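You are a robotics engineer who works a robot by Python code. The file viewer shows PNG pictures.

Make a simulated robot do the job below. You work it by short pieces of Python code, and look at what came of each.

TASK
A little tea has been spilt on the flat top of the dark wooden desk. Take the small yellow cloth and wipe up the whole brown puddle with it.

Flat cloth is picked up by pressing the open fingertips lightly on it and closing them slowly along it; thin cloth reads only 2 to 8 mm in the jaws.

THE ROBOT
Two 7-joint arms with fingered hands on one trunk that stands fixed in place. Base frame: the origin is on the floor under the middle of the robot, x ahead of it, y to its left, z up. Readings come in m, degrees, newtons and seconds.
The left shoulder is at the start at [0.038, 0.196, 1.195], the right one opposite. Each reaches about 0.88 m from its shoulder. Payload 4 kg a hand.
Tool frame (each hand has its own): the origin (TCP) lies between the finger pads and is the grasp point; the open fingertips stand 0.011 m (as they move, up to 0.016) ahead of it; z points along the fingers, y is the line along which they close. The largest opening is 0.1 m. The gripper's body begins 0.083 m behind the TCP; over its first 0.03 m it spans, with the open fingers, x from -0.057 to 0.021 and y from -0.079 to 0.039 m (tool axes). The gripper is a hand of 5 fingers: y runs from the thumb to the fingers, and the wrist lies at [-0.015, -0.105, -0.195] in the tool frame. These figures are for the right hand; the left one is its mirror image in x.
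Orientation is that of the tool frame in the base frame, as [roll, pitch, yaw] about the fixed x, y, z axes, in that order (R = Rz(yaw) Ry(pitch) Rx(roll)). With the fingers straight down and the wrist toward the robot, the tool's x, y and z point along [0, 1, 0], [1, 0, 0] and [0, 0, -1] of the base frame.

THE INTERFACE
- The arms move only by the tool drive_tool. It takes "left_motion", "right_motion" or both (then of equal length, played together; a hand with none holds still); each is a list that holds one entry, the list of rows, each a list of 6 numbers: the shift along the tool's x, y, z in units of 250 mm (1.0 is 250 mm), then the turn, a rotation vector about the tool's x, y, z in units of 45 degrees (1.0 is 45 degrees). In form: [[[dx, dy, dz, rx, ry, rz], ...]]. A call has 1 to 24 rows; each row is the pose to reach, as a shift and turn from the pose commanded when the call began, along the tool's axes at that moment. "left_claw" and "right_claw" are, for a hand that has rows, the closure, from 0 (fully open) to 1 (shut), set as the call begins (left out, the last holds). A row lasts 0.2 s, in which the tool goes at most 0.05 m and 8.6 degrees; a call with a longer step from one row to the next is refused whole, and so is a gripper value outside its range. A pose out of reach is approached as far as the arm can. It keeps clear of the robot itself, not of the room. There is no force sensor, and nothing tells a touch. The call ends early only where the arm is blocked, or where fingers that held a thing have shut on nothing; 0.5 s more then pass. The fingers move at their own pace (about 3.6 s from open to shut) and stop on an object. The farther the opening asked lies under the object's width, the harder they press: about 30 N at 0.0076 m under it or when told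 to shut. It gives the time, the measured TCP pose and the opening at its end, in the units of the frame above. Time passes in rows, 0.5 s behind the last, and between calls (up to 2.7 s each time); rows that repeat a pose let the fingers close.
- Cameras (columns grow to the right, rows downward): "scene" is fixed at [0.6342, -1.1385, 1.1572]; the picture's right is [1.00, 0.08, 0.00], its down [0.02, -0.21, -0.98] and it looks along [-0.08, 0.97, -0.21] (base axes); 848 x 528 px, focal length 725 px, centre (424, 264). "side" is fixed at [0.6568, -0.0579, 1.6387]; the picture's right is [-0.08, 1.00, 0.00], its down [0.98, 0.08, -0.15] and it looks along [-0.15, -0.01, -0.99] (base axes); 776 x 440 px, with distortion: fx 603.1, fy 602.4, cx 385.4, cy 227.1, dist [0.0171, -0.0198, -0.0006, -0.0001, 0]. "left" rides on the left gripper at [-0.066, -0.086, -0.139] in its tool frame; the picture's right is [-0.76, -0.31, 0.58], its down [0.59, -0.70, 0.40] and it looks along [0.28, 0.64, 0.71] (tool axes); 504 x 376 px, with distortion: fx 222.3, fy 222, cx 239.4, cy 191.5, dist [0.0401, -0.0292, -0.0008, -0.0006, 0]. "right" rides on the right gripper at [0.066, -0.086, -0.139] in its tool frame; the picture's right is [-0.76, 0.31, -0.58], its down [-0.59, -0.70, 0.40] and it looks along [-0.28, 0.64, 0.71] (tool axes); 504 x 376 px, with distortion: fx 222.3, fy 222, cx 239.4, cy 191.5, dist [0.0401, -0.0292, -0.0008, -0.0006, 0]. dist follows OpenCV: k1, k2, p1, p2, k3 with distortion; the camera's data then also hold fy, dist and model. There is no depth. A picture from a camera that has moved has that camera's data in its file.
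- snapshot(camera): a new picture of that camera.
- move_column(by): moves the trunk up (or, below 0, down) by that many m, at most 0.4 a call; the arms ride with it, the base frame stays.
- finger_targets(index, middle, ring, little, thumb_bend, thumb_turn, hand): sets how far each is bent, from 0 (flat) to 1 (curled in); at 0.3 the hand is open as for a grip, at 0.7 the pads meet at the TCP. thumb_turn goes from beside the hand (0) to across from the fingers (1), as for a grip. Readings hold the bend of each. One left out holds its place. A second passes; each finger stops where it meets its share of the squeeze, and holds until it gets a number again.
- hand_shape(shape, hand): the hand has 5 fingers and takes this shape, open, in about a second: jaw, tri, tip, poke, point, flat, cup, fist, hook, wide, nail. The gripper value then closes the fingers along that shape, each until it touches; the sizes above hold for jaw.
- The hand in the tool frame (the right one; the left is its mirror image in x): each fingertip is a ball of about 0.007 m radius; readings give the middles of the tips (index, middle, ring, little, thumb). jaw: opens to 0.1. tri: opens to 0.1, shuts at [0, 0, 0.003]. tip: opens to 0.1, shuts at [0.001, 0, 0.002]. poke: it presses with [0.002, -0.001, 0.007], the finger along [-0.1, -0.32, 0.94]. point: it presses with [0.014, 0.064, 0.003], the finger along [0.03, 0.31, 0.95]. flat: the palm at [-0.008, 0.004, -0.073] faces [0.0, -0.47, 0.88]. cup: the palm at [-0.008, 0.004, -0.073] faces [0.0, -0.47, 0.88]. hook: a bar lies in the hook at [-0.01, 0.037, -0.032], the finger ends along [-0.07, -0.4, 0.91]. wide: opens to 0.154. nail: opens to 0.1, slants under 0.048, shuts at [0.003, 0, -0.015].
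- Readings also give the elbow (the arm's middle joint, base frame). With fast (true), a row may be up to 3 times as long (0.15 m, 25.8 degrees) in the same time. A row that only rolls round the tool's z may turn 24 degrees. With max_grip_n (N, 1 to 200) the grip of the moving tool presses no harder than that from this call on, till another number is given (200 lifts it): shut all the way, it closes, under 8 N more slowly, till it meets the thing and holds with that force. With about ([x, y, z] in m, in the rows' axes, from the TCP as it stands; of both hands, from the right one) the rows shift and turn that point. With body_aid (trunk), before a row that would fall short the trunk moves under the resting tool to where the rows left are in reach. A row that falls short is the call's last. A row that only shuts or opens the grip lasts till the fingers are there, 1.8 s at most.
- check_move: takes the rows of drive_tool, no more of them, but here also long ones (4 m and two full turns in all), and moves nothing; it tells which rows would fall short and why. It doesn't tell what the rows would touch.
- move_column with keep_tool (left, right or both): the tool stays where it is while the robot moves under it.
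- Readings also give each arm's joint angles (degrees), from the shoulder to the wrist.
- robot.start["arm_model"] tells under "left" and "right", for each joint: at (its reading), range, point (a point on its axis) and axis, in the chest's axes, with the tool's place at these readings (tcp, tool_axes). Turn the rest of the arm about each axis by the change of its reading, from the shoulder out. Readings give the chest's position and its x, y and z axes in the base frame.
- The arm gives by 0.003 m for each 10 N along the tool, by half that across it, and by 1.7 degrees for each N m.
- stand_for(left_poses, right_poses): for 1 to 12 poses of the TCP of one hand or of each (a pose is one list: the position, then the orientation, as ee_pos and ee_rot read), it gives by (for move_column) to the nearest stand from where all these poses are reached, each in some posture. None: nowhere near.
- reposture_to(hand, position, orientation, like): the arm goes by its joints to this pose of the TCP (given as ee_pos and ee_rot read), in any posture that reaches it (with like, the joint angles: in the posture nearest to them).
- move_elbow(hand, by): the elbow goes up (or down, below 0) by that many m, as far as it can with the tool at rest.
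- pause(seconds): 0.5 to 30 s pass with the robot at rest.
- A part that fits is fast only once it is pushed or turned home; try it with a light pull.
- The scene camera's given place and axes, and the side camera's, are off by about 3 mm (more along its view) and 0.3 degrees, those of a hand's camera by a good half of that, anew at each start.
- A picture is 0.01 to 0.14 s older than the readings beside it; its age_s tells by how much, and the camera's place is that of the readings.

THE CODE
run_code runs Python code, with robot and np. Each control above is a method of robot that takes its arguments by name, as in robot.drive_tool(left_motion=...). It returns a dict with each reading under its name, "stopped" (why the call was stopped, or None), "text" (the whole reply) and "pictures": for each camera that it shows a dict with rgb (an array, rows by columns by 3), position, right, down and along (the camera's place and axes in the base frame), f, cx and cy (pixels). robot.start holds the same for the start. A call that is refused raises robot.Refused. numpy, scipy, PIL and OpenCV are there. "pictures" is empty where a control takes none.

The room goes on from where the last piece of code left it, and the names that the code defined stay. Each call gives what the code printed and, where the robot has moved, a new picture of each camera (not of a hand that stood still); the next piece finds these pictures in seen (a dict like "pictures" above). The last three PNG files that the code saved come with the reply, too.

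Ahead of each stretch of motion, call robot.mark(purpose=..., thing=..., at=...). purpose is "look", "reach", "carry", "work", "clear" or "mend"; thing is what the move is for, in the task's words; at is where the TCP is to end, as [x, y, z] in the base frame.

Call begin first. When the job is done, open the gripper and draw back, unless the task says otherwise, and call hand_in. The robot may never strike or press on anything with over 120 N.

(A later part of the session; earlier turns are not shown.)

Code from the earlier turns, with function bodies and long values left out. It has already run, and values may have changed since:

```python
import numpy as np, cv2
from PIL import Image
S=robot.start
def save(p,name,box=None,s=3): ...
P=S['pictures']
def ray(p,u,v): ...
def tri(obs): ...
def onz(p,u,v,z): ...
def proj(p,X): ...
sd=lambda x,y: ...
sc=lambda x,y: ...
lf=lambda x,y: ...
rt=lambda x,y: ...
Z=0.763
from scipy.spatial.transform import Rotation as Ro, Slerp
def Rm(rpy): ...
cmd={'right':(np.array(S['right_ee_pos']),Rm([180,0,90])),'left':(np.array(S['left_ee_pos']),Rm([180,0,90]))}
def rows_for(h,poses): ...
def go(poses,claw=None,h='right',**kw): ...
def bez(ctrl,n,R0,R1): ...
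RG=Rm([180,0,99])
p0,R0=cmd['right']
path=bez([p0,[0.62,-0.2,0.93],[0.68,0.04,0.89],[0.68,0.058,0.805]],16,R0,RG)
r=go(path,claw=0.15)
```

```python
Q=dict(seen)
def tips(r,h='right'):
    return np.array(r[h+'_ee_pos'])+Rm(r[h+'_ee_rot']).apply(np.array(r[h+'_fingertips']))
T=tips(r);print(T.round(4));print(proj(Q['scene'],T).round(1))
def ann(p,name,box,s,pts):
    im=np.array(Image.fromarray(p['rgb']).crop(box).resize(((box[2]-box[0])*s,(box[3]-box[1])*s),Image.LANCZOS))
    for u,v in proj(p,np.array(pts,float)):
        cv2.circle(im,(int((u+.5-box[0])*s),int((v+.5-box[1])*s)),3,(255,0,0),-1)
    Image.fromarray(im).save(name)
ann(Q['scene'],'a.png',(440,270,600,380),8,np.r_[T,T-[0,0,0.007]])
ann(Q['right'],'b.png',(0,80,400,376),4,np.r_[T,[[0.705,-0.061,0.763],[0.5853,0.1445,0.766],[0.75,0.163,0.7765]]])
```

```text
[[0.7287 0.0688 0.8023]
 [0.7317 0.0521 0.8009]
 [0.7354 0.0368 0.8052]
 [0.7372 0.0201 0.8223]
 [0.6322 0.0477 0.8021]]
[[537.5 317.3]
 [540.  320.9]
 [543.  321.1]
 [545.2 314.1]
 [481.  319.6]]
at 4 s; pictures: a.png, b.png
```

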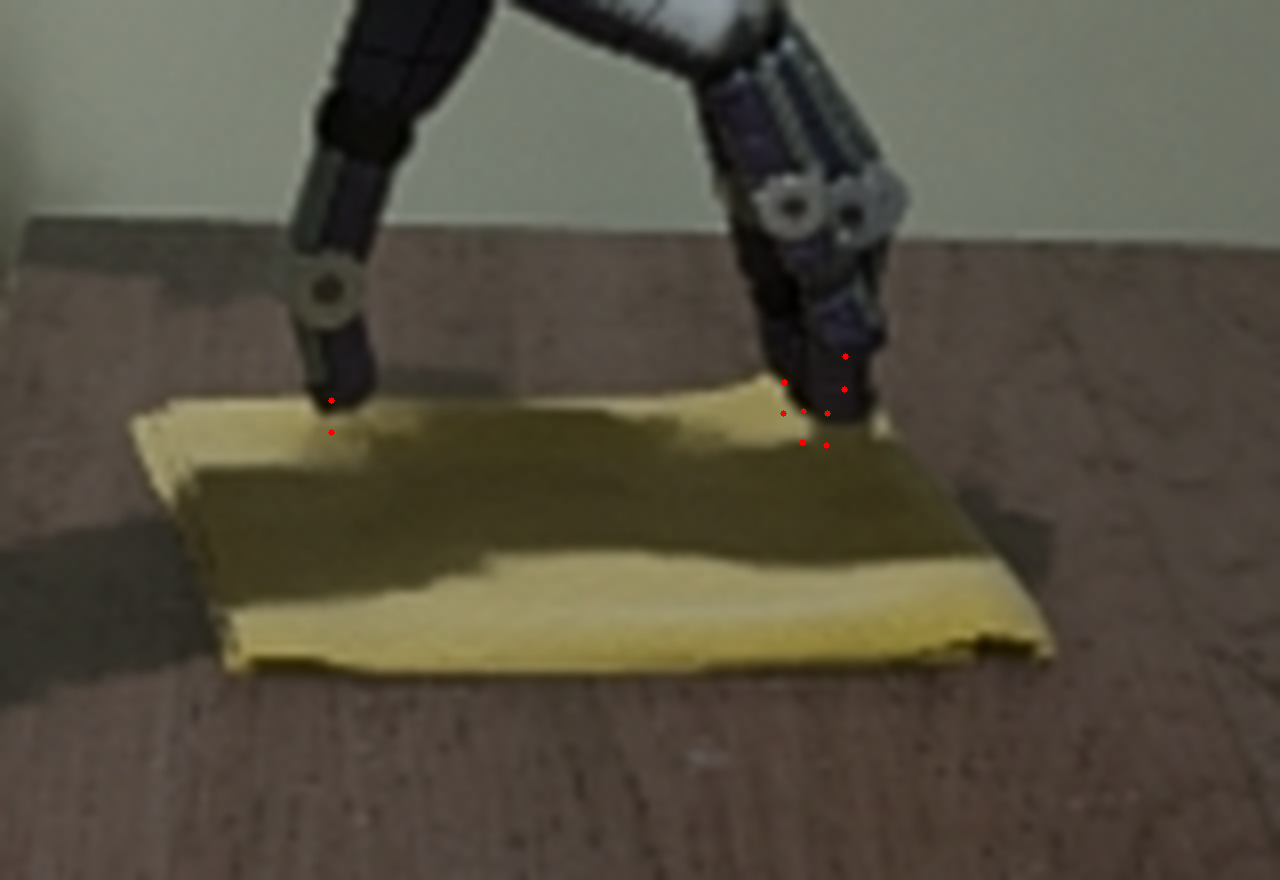

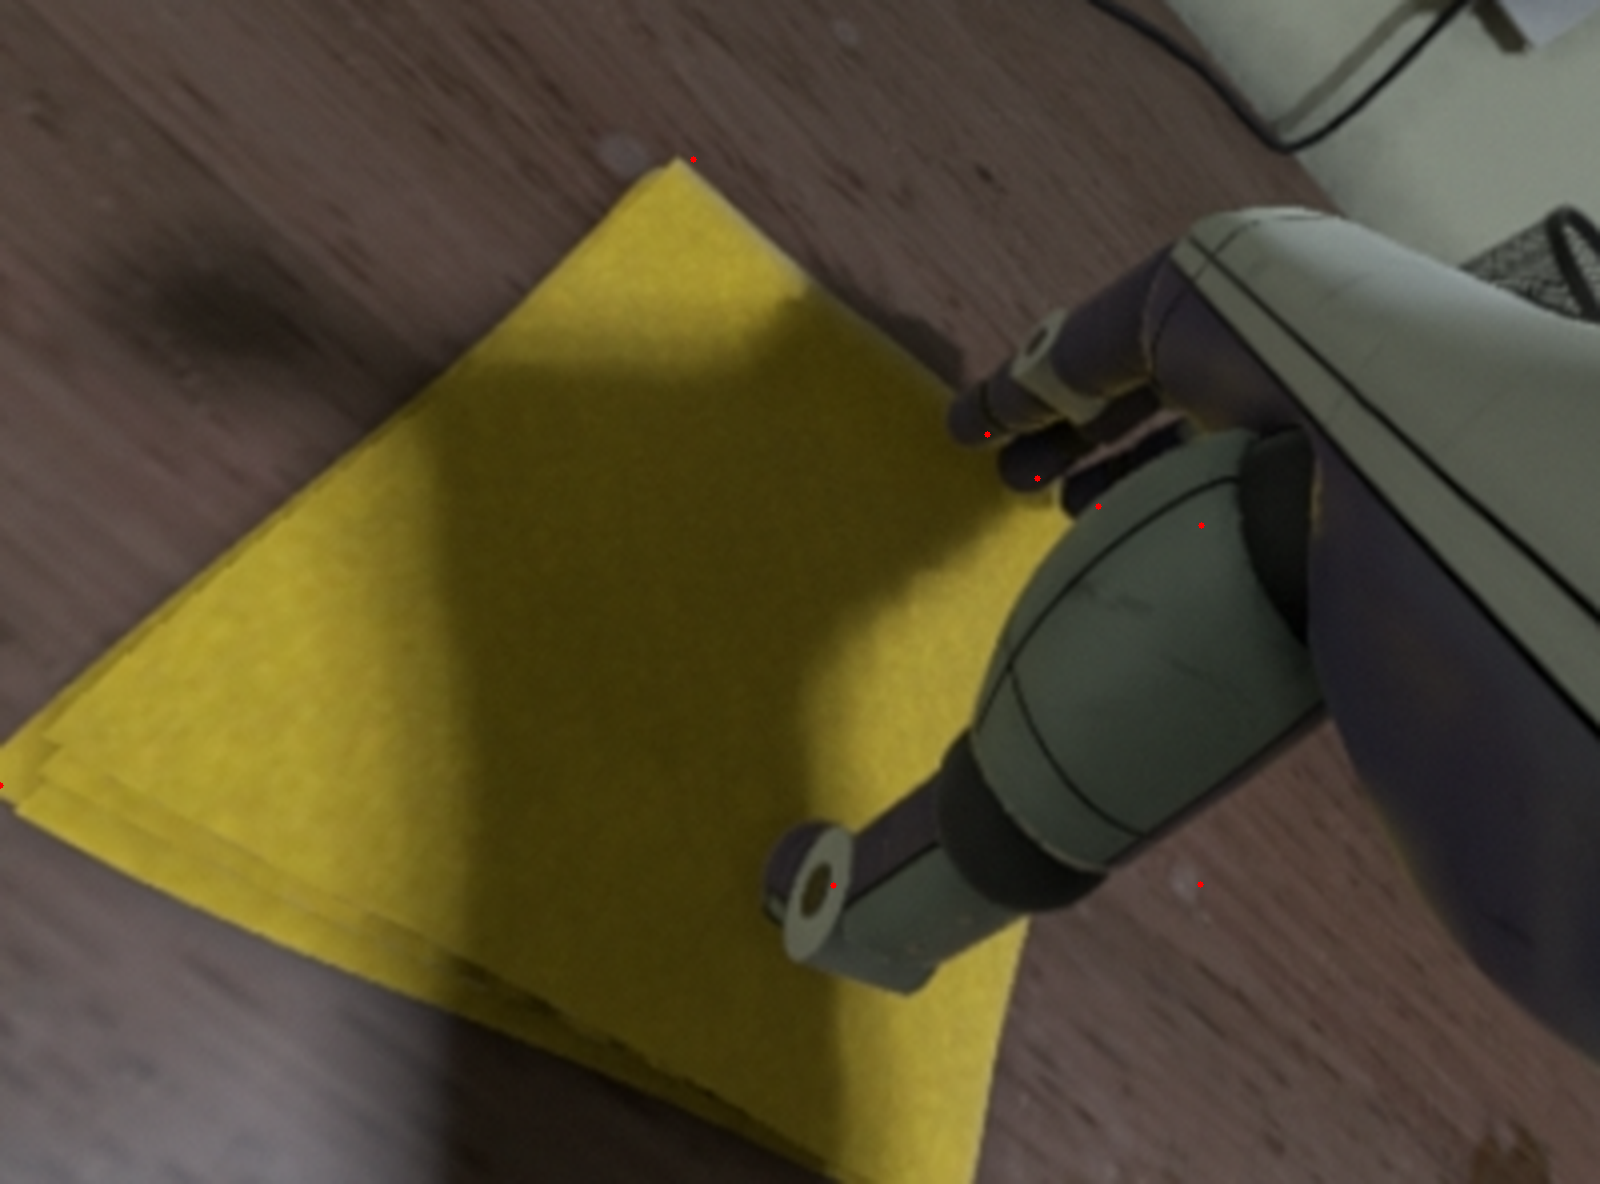

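```python
from scipy.optimize import least_squares
r1=lambda x,y:(Q['right'],(x+.5)/4-.5,80+(y+.5)/4-.5)
s1=lambda x,y:(Q['scene'],440+(x+.5)/8-.5,270+(y+.5)/8-.5)
pts=[[('side',sd(542,377)),('scene',sc(514,338)),('left',lf(570,356)),('right',rt(262,253)),('right',r1(1186,884))],
[('side',sd(639,118)),('scene',sc(193,296)),('left',lf(701,563))],
[('side',sd(188,607)),('scene',sc(898,514)),('left',lf(695,33)),('right',rt(743,405))],
[('side',sd(1035,515)),('left',lf(136,627)),('right',r1(622,155))],
[('side',sd(78,256)),('scene',sc(428,589)),('right',rt(711,685))]]
T0=tips(S)
known=[(T[4],'scene',s1(341,381)),(T[2],'scene',s1(840,392)),(T[0],'right',r1(972,418)),(T[1],'right',r1(1026,466)),(T0[4],'scene',(P['scene'],328.2,295.3))]
names=['side','scene','left','right']
def adj(p,v):
    B=np.stack([p['right'],p['down'],p['along']],1)
    q=dict(p);q['position']=p['position']+B@v[:3];B2=B@Ro.from_rotvec(v[3:]).as_matrix()
    q['right'],q['down'],q['along']=B2.T;return q
def res(x):
    c={n:x[6*i:6*i+6] for i,n in enumerate(names)};z=x[24];out=[]
    for n in names:
        k=1 if n in('side','scene') else .6
        out+=list(c[n]/(k*np.array([.003,.003,.004,.005,.005,.005])))
    for i,o in enumerate(pts):
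        X=np.r_[x[25+2*i:27+2*i],z]
        for n,(p,u,v) in o: out+=list((proj(adj(p,c[n]),X)[0]-[u,v])/.5)
    for X,n,(p,u,v) in known: out+=list((proj(adj(p,c[n]),X)[0]-[u,v])/.8)
    return np.array(out)
x0=np.r_[np.zeros(24),.763,np.concatenate([onz(*o[0][1],.763)[:2] for o in pts])]
f=least_squares(res,x0,x_scale=.003,diff_step=None)
cov=np.linalg.inv(f.jac.T@f.jac)
print('z',f.x[24],np.sqrt(cov[24,24]),f.cost);print(f.x[:24].reshape(4,6).round(4));print(f.x[25:].round(4))
CAL={n:f.x[6*i:6*i+6] for i,n in enumerate(names)}
Z=f.x[24]
A=lambda n,o:(adj(o[0],CAL[n]),o[1],o[2])
for n,(x,y) in dict(l=(304,280),r=(95,302),near=(200,222),far=(205,390),c=(195,300),c1=(632,188),c2=(990,158),c3=(657,547),c4=(1020,523)).items():
    print(n,onz(*A('side',sd(x,y)),Z).round(4))
print('near right',tri([A('side',sd(632,188)),A('scene',sc(276,293)),A('left',lf(637,505))]))
```

```text
z 0.7604469623278495 0.0007022624966642137 5.268496502715324
[[-0.0006 -0.0009 -0.0009  0.0016 -0.0012 -0.    ]
 [-0.0005  0.001   0.0005 -0.0032 -0.0019 -0.0023]
 [ 0.0003  0.0001  0.0002 -0.      0.0004  0.0019]
 [ 0.0027  0.0028  0.0014 -0.0007  0.0011 -0.0011]]
[ 0.7041 -0.0631  0.5774 -0.0261  0.8226 -0.2186  0.7485  0.1733  0.6655
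 -0.2897]
l [ 0.6682 -0.1805  0.7604]
r [ 0.6866 -0.279   0.7604]
near [ 0.6447 -0.2333  0.7604]
far [ 0.7234 -0.2219  0.7604]
c [ 0.6818 -0.2315  0.7604]
c1 [ 0.6115 -0.0269  0.7604]
c2 [0.5828 0.1448 0.7604]
c3 [ 0.7777 -0.0026  0.7604]
c4 [0.7527 0.1663 0.7604]
near right (array([ 0.6118, -0.0275,  0.7643]), [0.0005, 0.0011, 0.0012])
at 4 s; pictures: none, as the robot has not moved
```

```python
p0,_=cmd['right']
robot.mark(purpose='reach',thing='small yellow cloth',at=[0.68,0.058,0.772])
r=go(bez([p0,[0.68,0.058,0.772]],5,RG,RG))
print(tips(r).round(4))
ann(adj(r['pictures']['scene'],CAL['scene']),'a.png',(440,270,600,380),8,tips(r)) if 'scene' in r['pictures'] else None
```

```text
stopped None t 5.2 cmd [0.68  0.058 0.772] pos [0.6806, 0.0567, 0.7753] [-179.7, 0.0, 99.2] w 0.0845
  tips [[0.006, 0.0488, 0.0024], [-0.011, 0.0491, 0.0038], [-0.0267, 0.0503, -0.0005], [-0.0435, 0.0493, -0.0176], [-0.0013, -0.05, 0.0022]] [0.36, 0.36, 0.36, 0.36, 0.36, 0.99]
[[0.7278 0.0704 0.7726]
 [0.7308 0.0537 0.7712]
 [0.7345 0.0384 0.7755]
 [0.7363 0.0217 0.7926]
 [0.6314 0.0474 0.7734]]
at 5 s; pictures: scene, right, side
```

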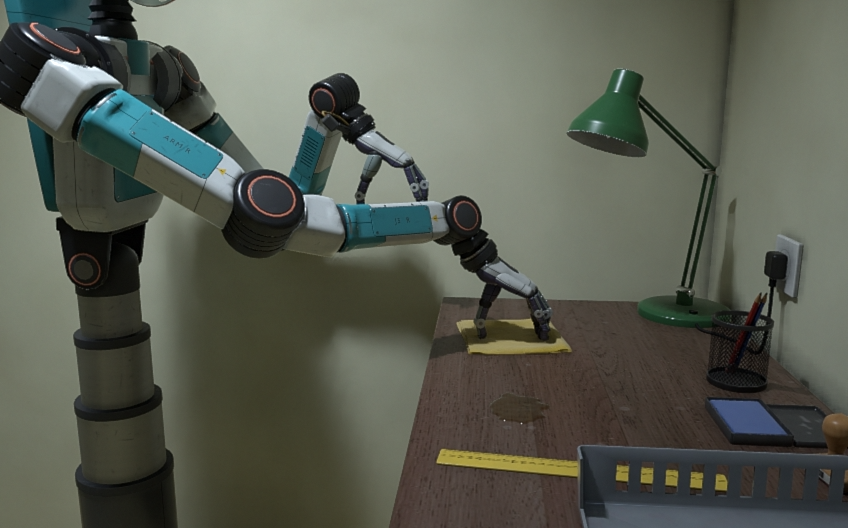

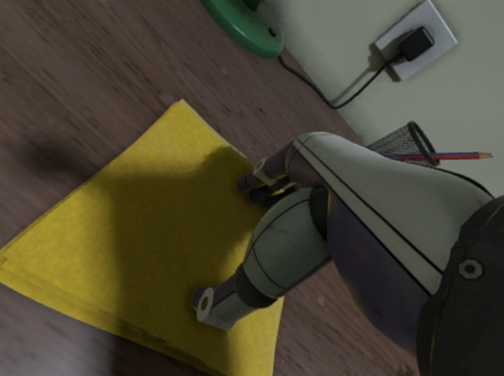

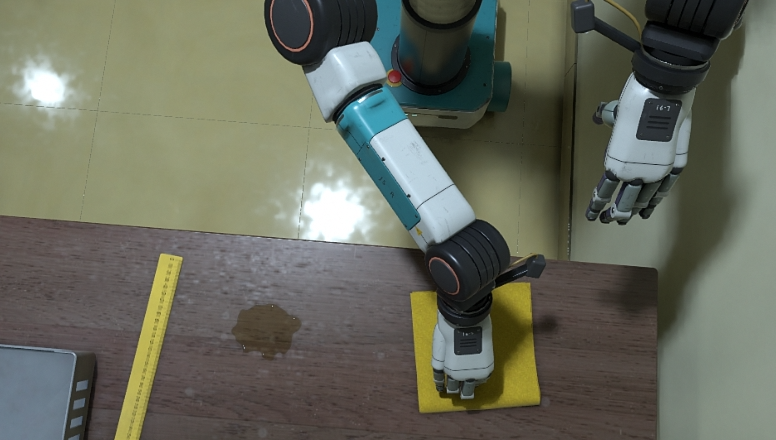

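```python
robot.mark(purpose='reach',thing='small yellow cloth',at=[0.68,0.058,0.772])
r=go([(np.array([0.68,0.058,0.772]),RG)]*2,claw=1.0)
print(tips(r).round(4))
save(r['pictures']['scene'],'a.png',(440,270,600,380),8) if 'scene' in r['pictures'] else print(r['pictures'].keys())
```

```text
stopped None t 10.9 cmd [0.68  0.058 0.772] pos [0.6818, 0.0585, 0.7759] [-179.8, 0.0, 99.3] w 0.0
  tips [[0.0071, 0.0025, 0.001], [-0.012, 0.0011, 0.0055], [-0.0271, 0.0005, 0.0008], [-0.0415, 0.0094, -0.0118], [0.0011, -0.0151, 0.0027]] [0.72, 0.71, 0.72, 0.7, 0.64, 1.0]
[[0.6831 0.0659 0.7749]
 [0.6848 0.0468 0.7704]
 [0.6867 0.0318 0.7751]
 [0.6978 0.0191 0.7877]
 [0.6667 0.0571 0.7733]]
dict_keys([])
at 11 s; pictures: scene, right, side
```

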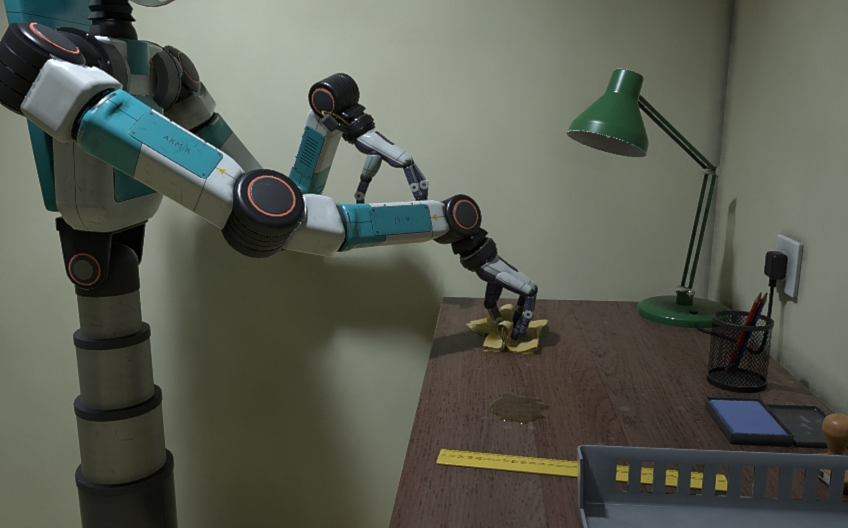

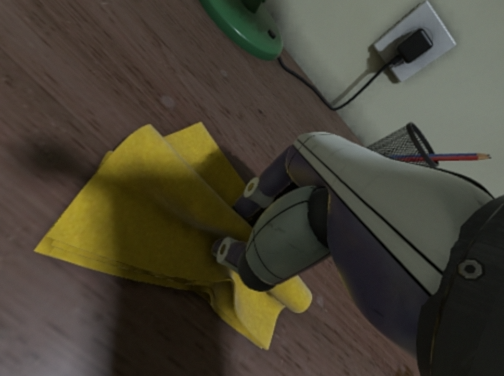

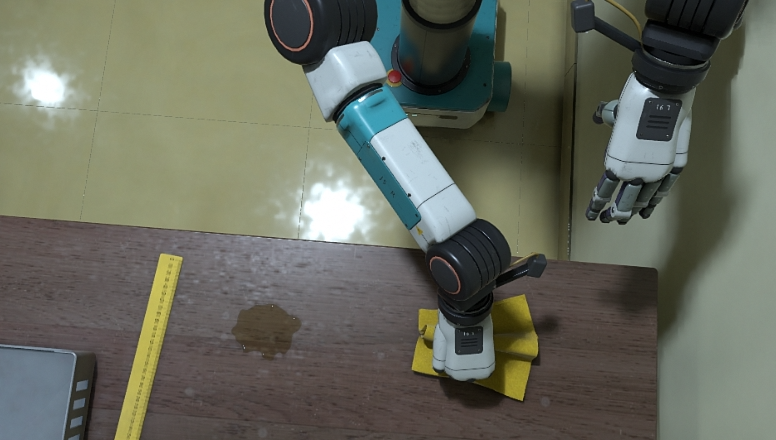

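```python
save(seen['scene'],'a.png',(440,270,600,380),8)
save(seen['right'],'b.png',(0,80,400,376),4)
save(seen['side'],'c.png',(380,260,580,430),6)
print(r['text'])
```

```text
time_s: 10.9
left_ee_pos: [0.4619, 0.1669, 0.9719]
left_ee_rot: [180.0, 0.0, 90.0]
left_grip_width: 0.0998
left_shape: jaw
left_bend: [0.3, 0.3, 0.3, 0.3, 0.3, 0.98]
left_fingertips: [[-0.0064, 0.0549, -0.0001], [0.0106, 0.0577, 0.0035], [0.0277, 0.0578, -0.001], [0.0431, 0.0525, -0.0207], [-0.0007, -0.0579, 0.0032]]
left_joint angles: [29.7, 21.1, -14.9, 132.9, 18.9, -115.2, 27.7]
left_elbow: [0.2074, 0.3114, 0.9139]
right_ee_pos: [0.6818, 0.0585, 0.7759]
right_ee_rot: [-179.8, 0.0, 99.3]
right_grip_width: 0.0
right_shape: jaw
right_bend: [0.72, 0.71, 0.72, 0.7, 0.64, 1.0]
right_fingertips: [[0.0071, 0.0025, 0.001], [-0.012, 0.0011, 0.0055], [-0.0271, 0.0005, 0.0008], [-0.0415, 0.0094, -0.0118], [0.0011, -0.0151, 0.0027]]
right_joint angles: [56.7, -2.2, -54.0, 48.5, 18.5, -57.1, 36.5]
right_elbow: [0.3244, -0.1611, 1.003]
right joints allow a turn about the tool's z of: [40.0, -40.0]
trunk travel left (down, up): [-0.393, 0.354]
chest position: [0.018, 0.0003, 1.1961]
chest axes: [[0.9981, -0.0001, -0.061], [0.0001, 1.0, 0.0], [0.061, 0.0, 0.9981]]
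at 11 s; pictures: a.png, b.png, c.png
```

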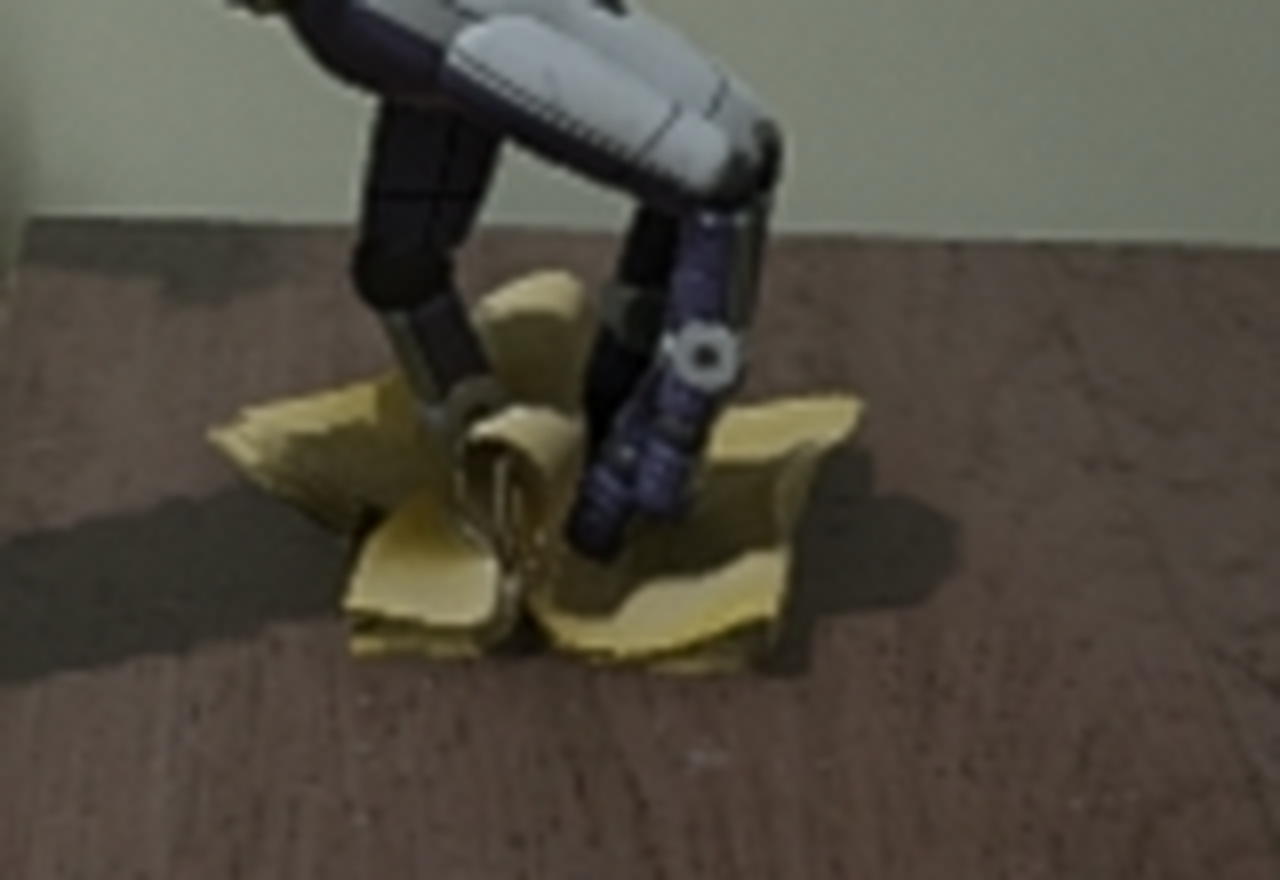

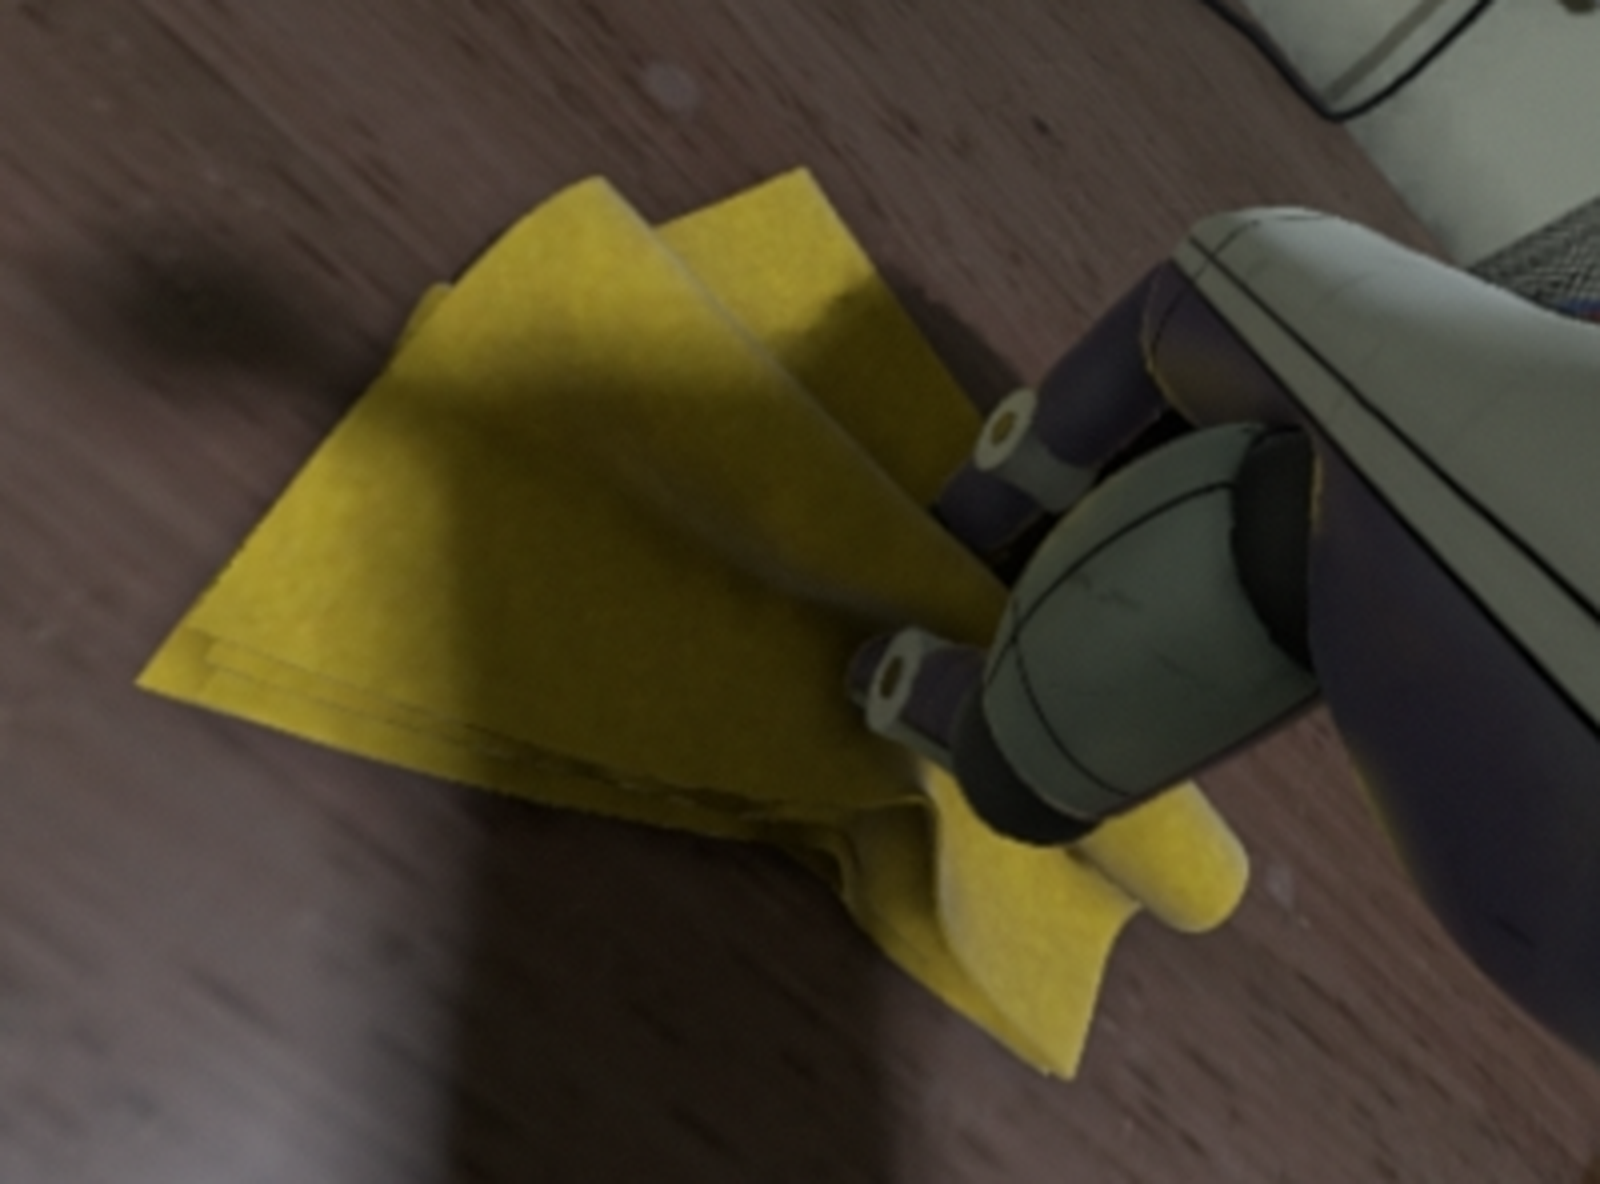

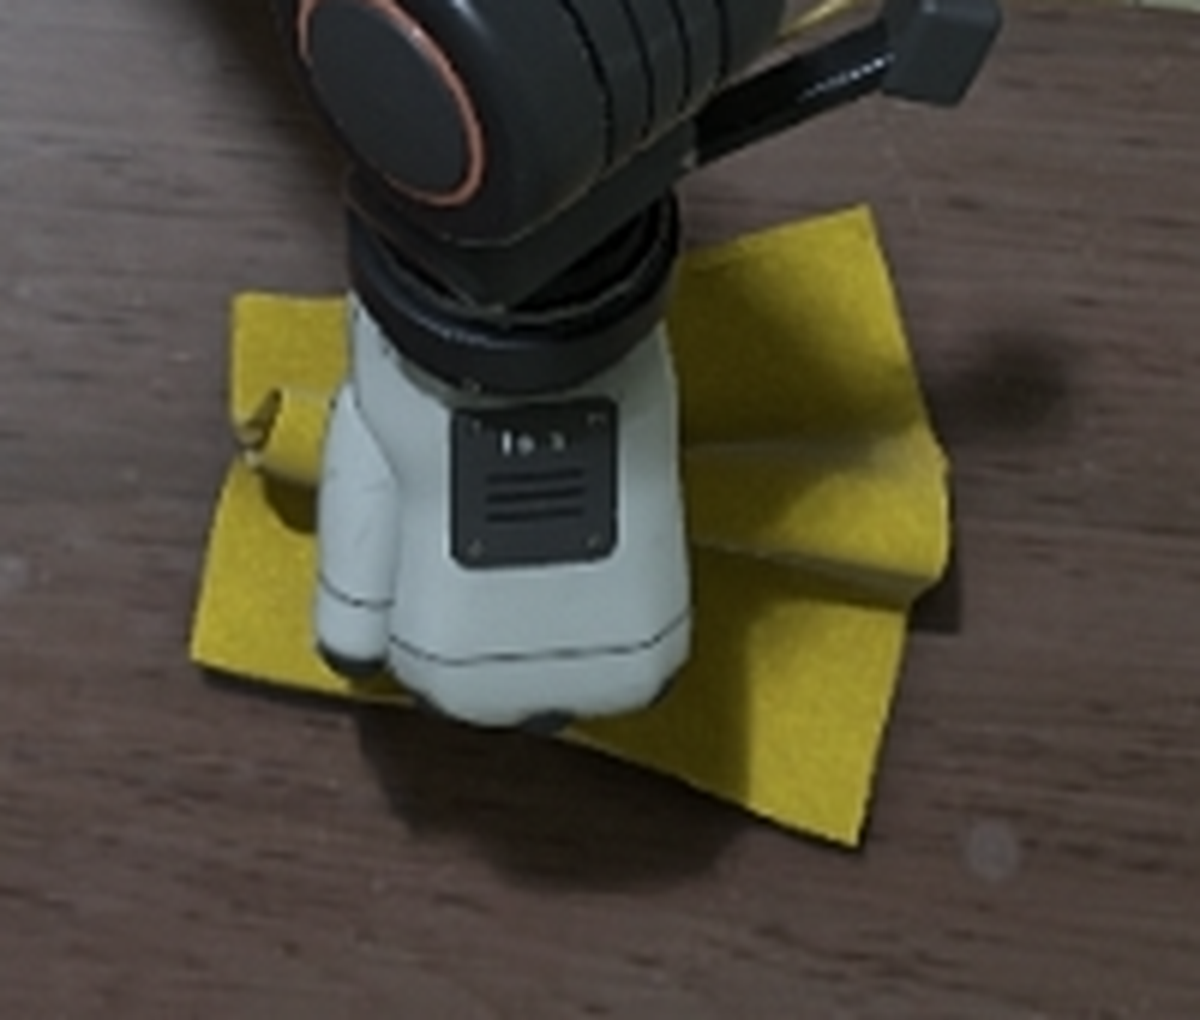

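```python
p0,_=cmd['right']
RW=Rm([180,0,95])
path=bez([p0,[0.68,0.058,0.845],[0.675,-0.09,0.835],[0.672,-0.15,0.7745]],14,RG,RW)
robot.mark(purpose='carry',thing='small yellow cloth',at=[0.672,-0.15,0.7745])
r=go(path)
print(tips(r).round(4))
def snap(c): return robot.snapshot(camera=c)['pictures'][c]
save(snap('scene'),'a.png',(420,310,620,480),6)
```

```text
stopped None t 14.1 cmd [ 0.672  -0.15    0.7745] pos [0.6735, -0.1498, 0.778] [179.8, 0.0, 95.2] w 0.0
  tips [[0.0062, 0.0041, 0.0006], [-0.0123, 0.002, 0.0051], [-0.0271, 0.0005, 0.0008], [-0.0429, 0.0147, -0.0118], [-0.0003, -0.0146, 0.0022]] [0.71, 0.71, 0.72, 0.67, 0.65, 1.0]
[[ 0.677  -0.1433  0.7774]
 [ 0.6766 -0.1619  0.7729]
 [ 0.6765 -0.1767  0.7772]
 [ 0.692  -0.1912  0.7899]
 [ 0.659  -0.1514  0.7757]]
at 14 s; pictures: scene, right, side, a.png
```

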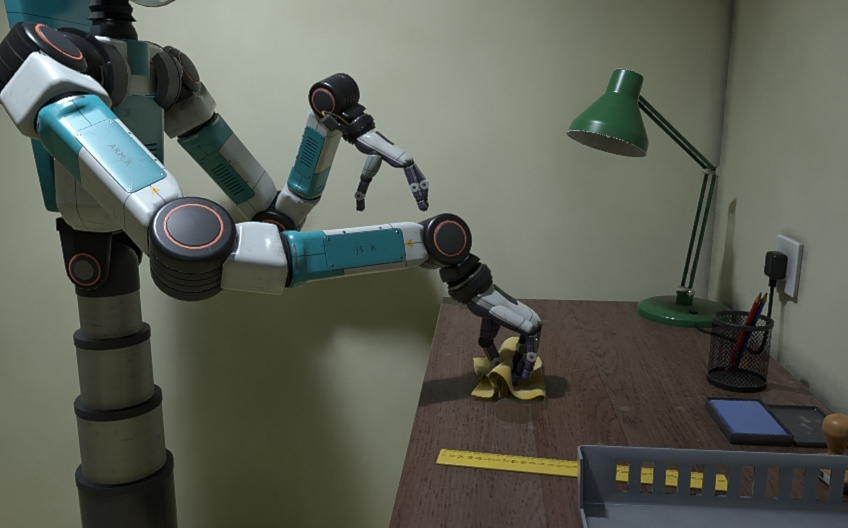

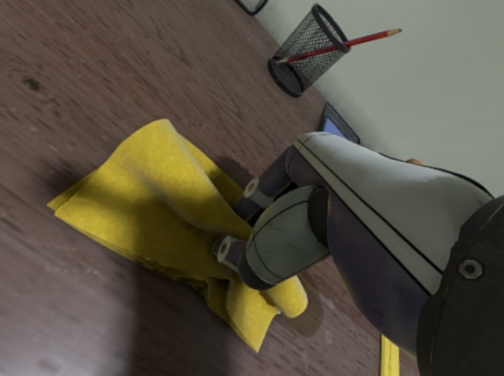

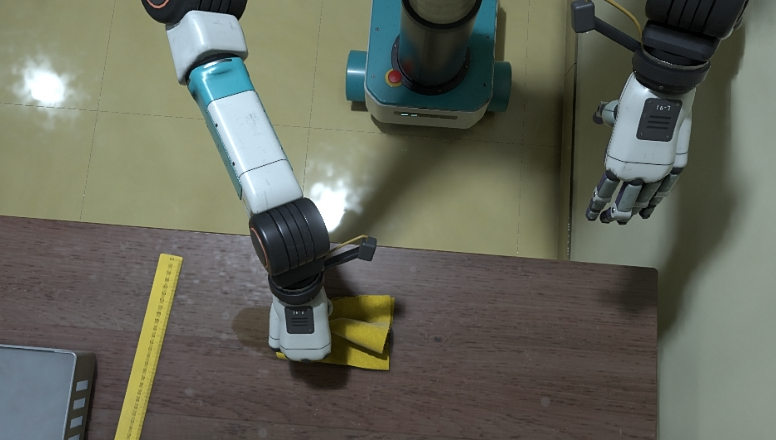

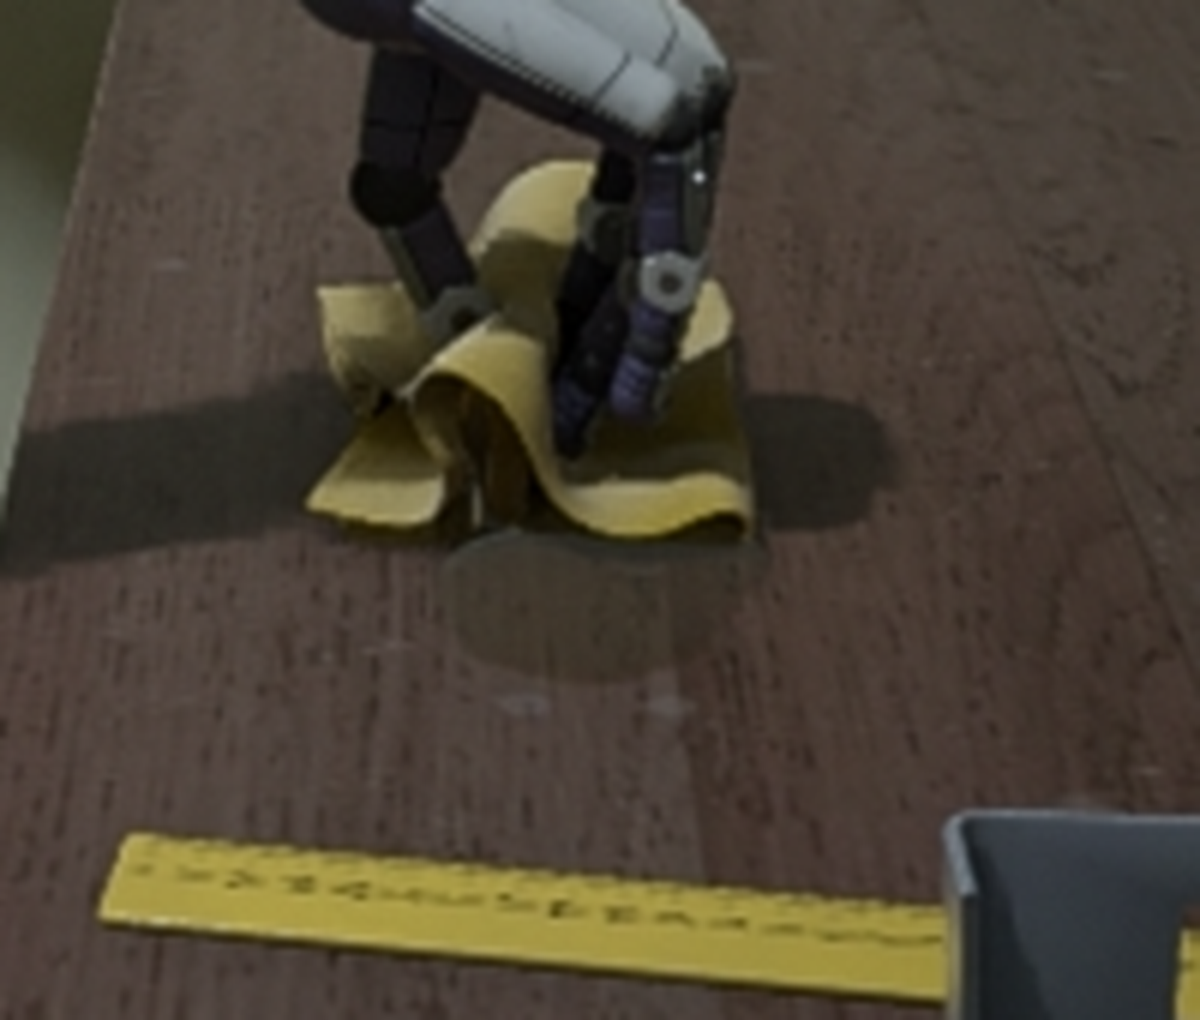

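```python
from scipy.interpolate import CubicSpline
def spl(pts,n,R,ease=0.5):
    pts=np.array(pts,float);d=np.r_[0,np.cumsum(np.linalg.norm(np.diff(pts,axis=0),axis=1))]
    C=CubicSpline(d,pts,bc_type='natural')(np.linspace(0,d[-1],500))
    L=np.r_[0,np.cumsum(np.linalg.norm(np.diff(C,axis=0),axis=1))]
    w=np.ones(n);w[[0,-1]]=ease;s=np.cumsum(w)/w.sum()
    return [(np.array([np.interp(a*L[-1],L,C[:,j]) for j in range(3)]),R) for a in s]
zw=0.7755
xy=[(0.672,-0.15),(0.665,-0.20),(0.665,-0.255),(0.686,-0.28),(0.707,-0.255),(0.707,-0.205),(0.692,-0.14),(0.685,-0.10)]
path=spl([(x,y,zw) for x,y in xy],24,RW)
robot.mark(purpose='work',thing='brown puddle',at=[0.685,-0.10,zw])
r=go(path)
save(snap('scene'),'a.png',(420,310,620,480),6)
save(snap('side'),'b.png',(140,240,460,440),4)
```

```text
stopped None t 19.3 cmd [ 0.685  -0.1     0.7755] pos [0.6852, -0.1051, 0.7767] [179.9, 0.4, 95.2] w 0.0
  tips [[0.0062, 0.0041, 0.0006], [-0.0123, 0.002, 0.0051], [-0.0271, 0.0005, 0.0008], [-0.0429, 0.0147, -0.0118], [-0.0003, -0.0146, 0.0022]] [0.71, 0.71, 0.72, 0.67, 0.65, 1.0]
at 19 s; pictures: scene, right, side, a.png, b.png
```

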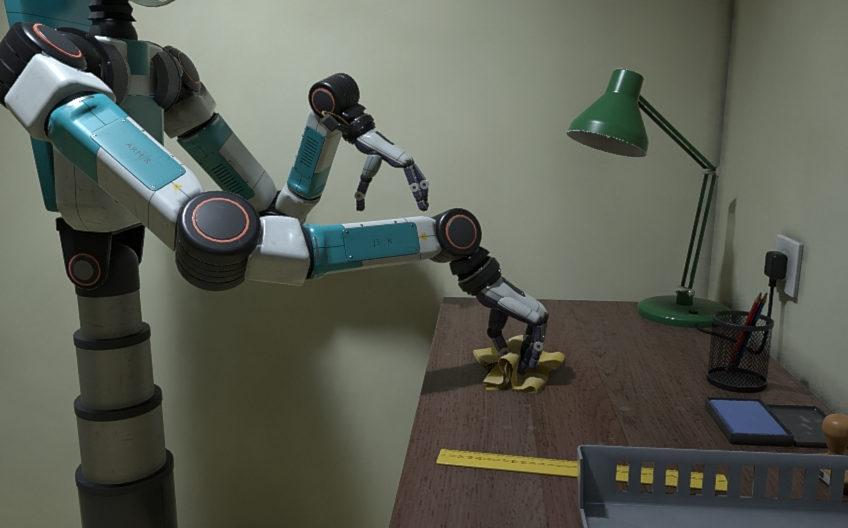

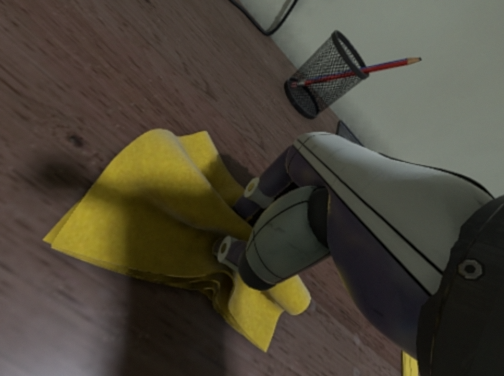

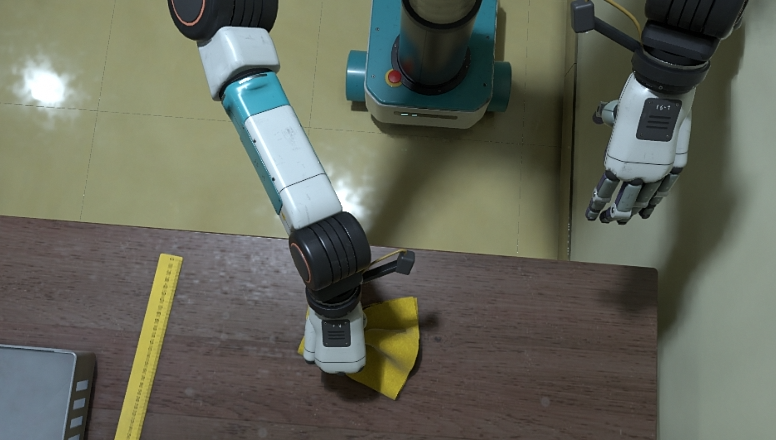

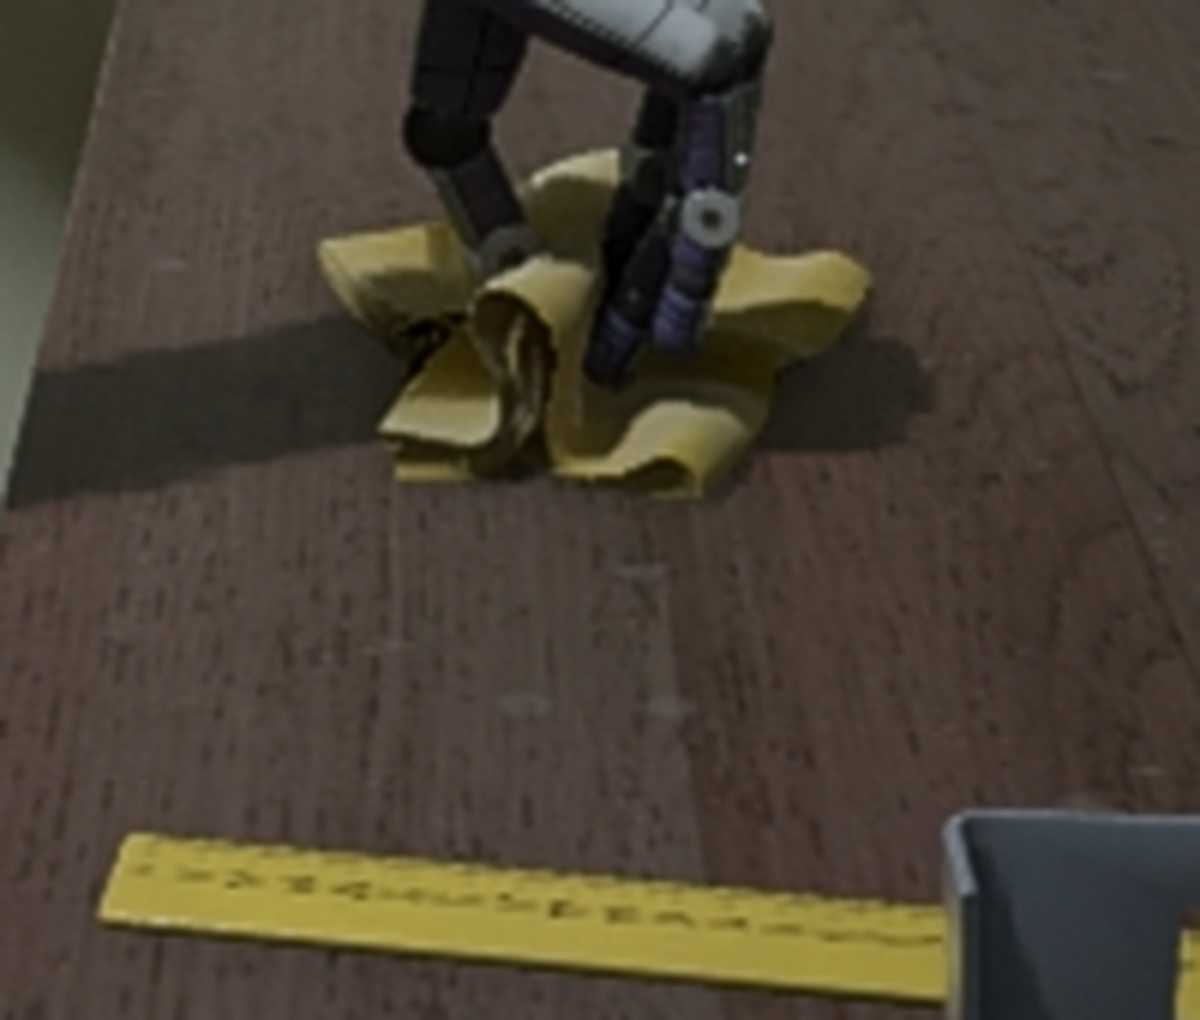

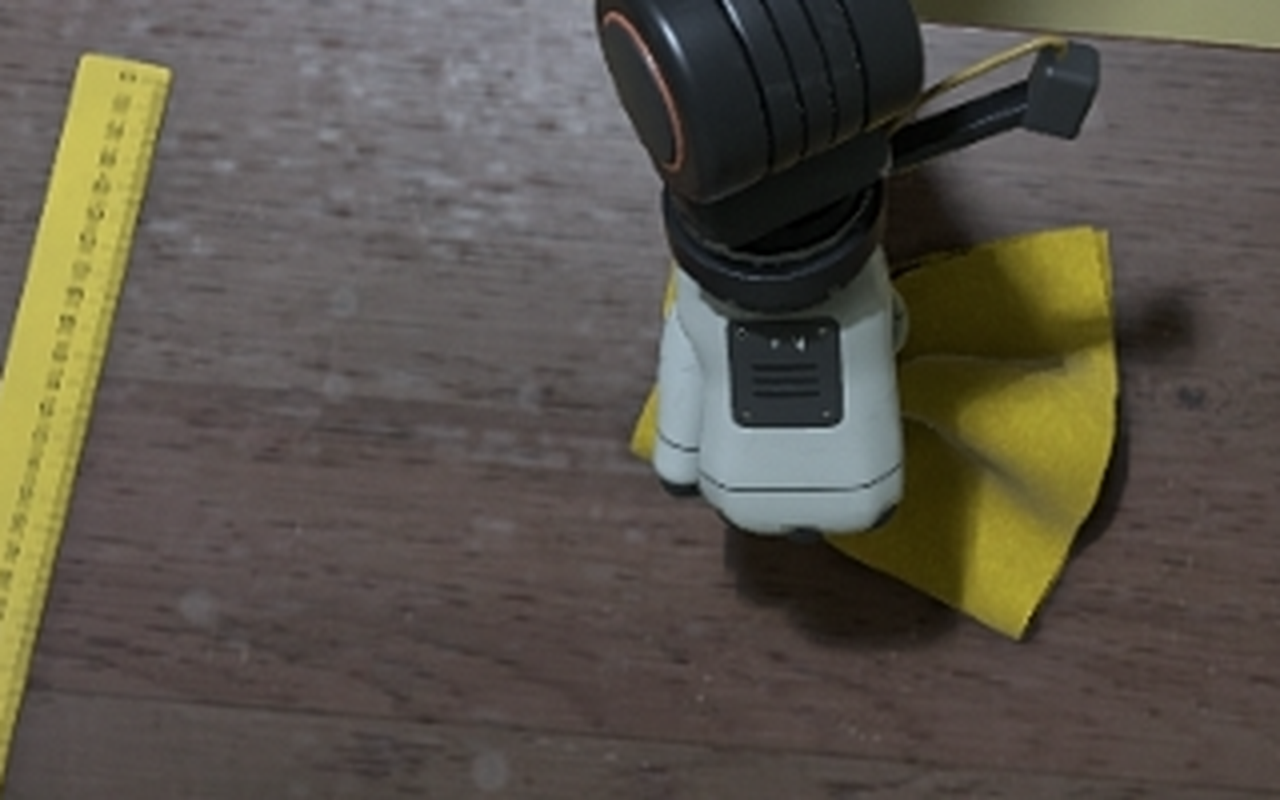

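```python
def avg(c,n=6): return np.mean([snap(c)['rgb'].astype(float) for _ in range(n)],0)
def resid(c,box,s,name):
    a=avg(c);b=P[c]['rgb'].astype(float)
    out=[]
    for im in (b,a):
        x=cv2.GaussianBlur(im,(0,0),0.8)[box[1]:box[3],box[0]:box[2]]
        y=(x[...,1]-x[...,2])/(x.sum(2)/3+1)
        g=np.clip(100+(y-np.median(y))*700,0,255)
        m=np.median(x,(0,1));e=np.clip((im[box[1]:box[3],box[0]:box[2]]-m)*4+120,0,255)
        out.append(np.hstack([np.dstack([g]*3),e]))
    o=np.vstack(out).astype(np.uint8)
    Image.fromarray(o).resize((o.shape[1]*s,o.shape[0]*s),Image.BICUBIC).save(name)
resid('side',(180,270,380,400),4,'a.png');resid('scene',(440,360,600,450),5,'b.png')
```

```text
at 19 s; pictures: a.png, b.png
```

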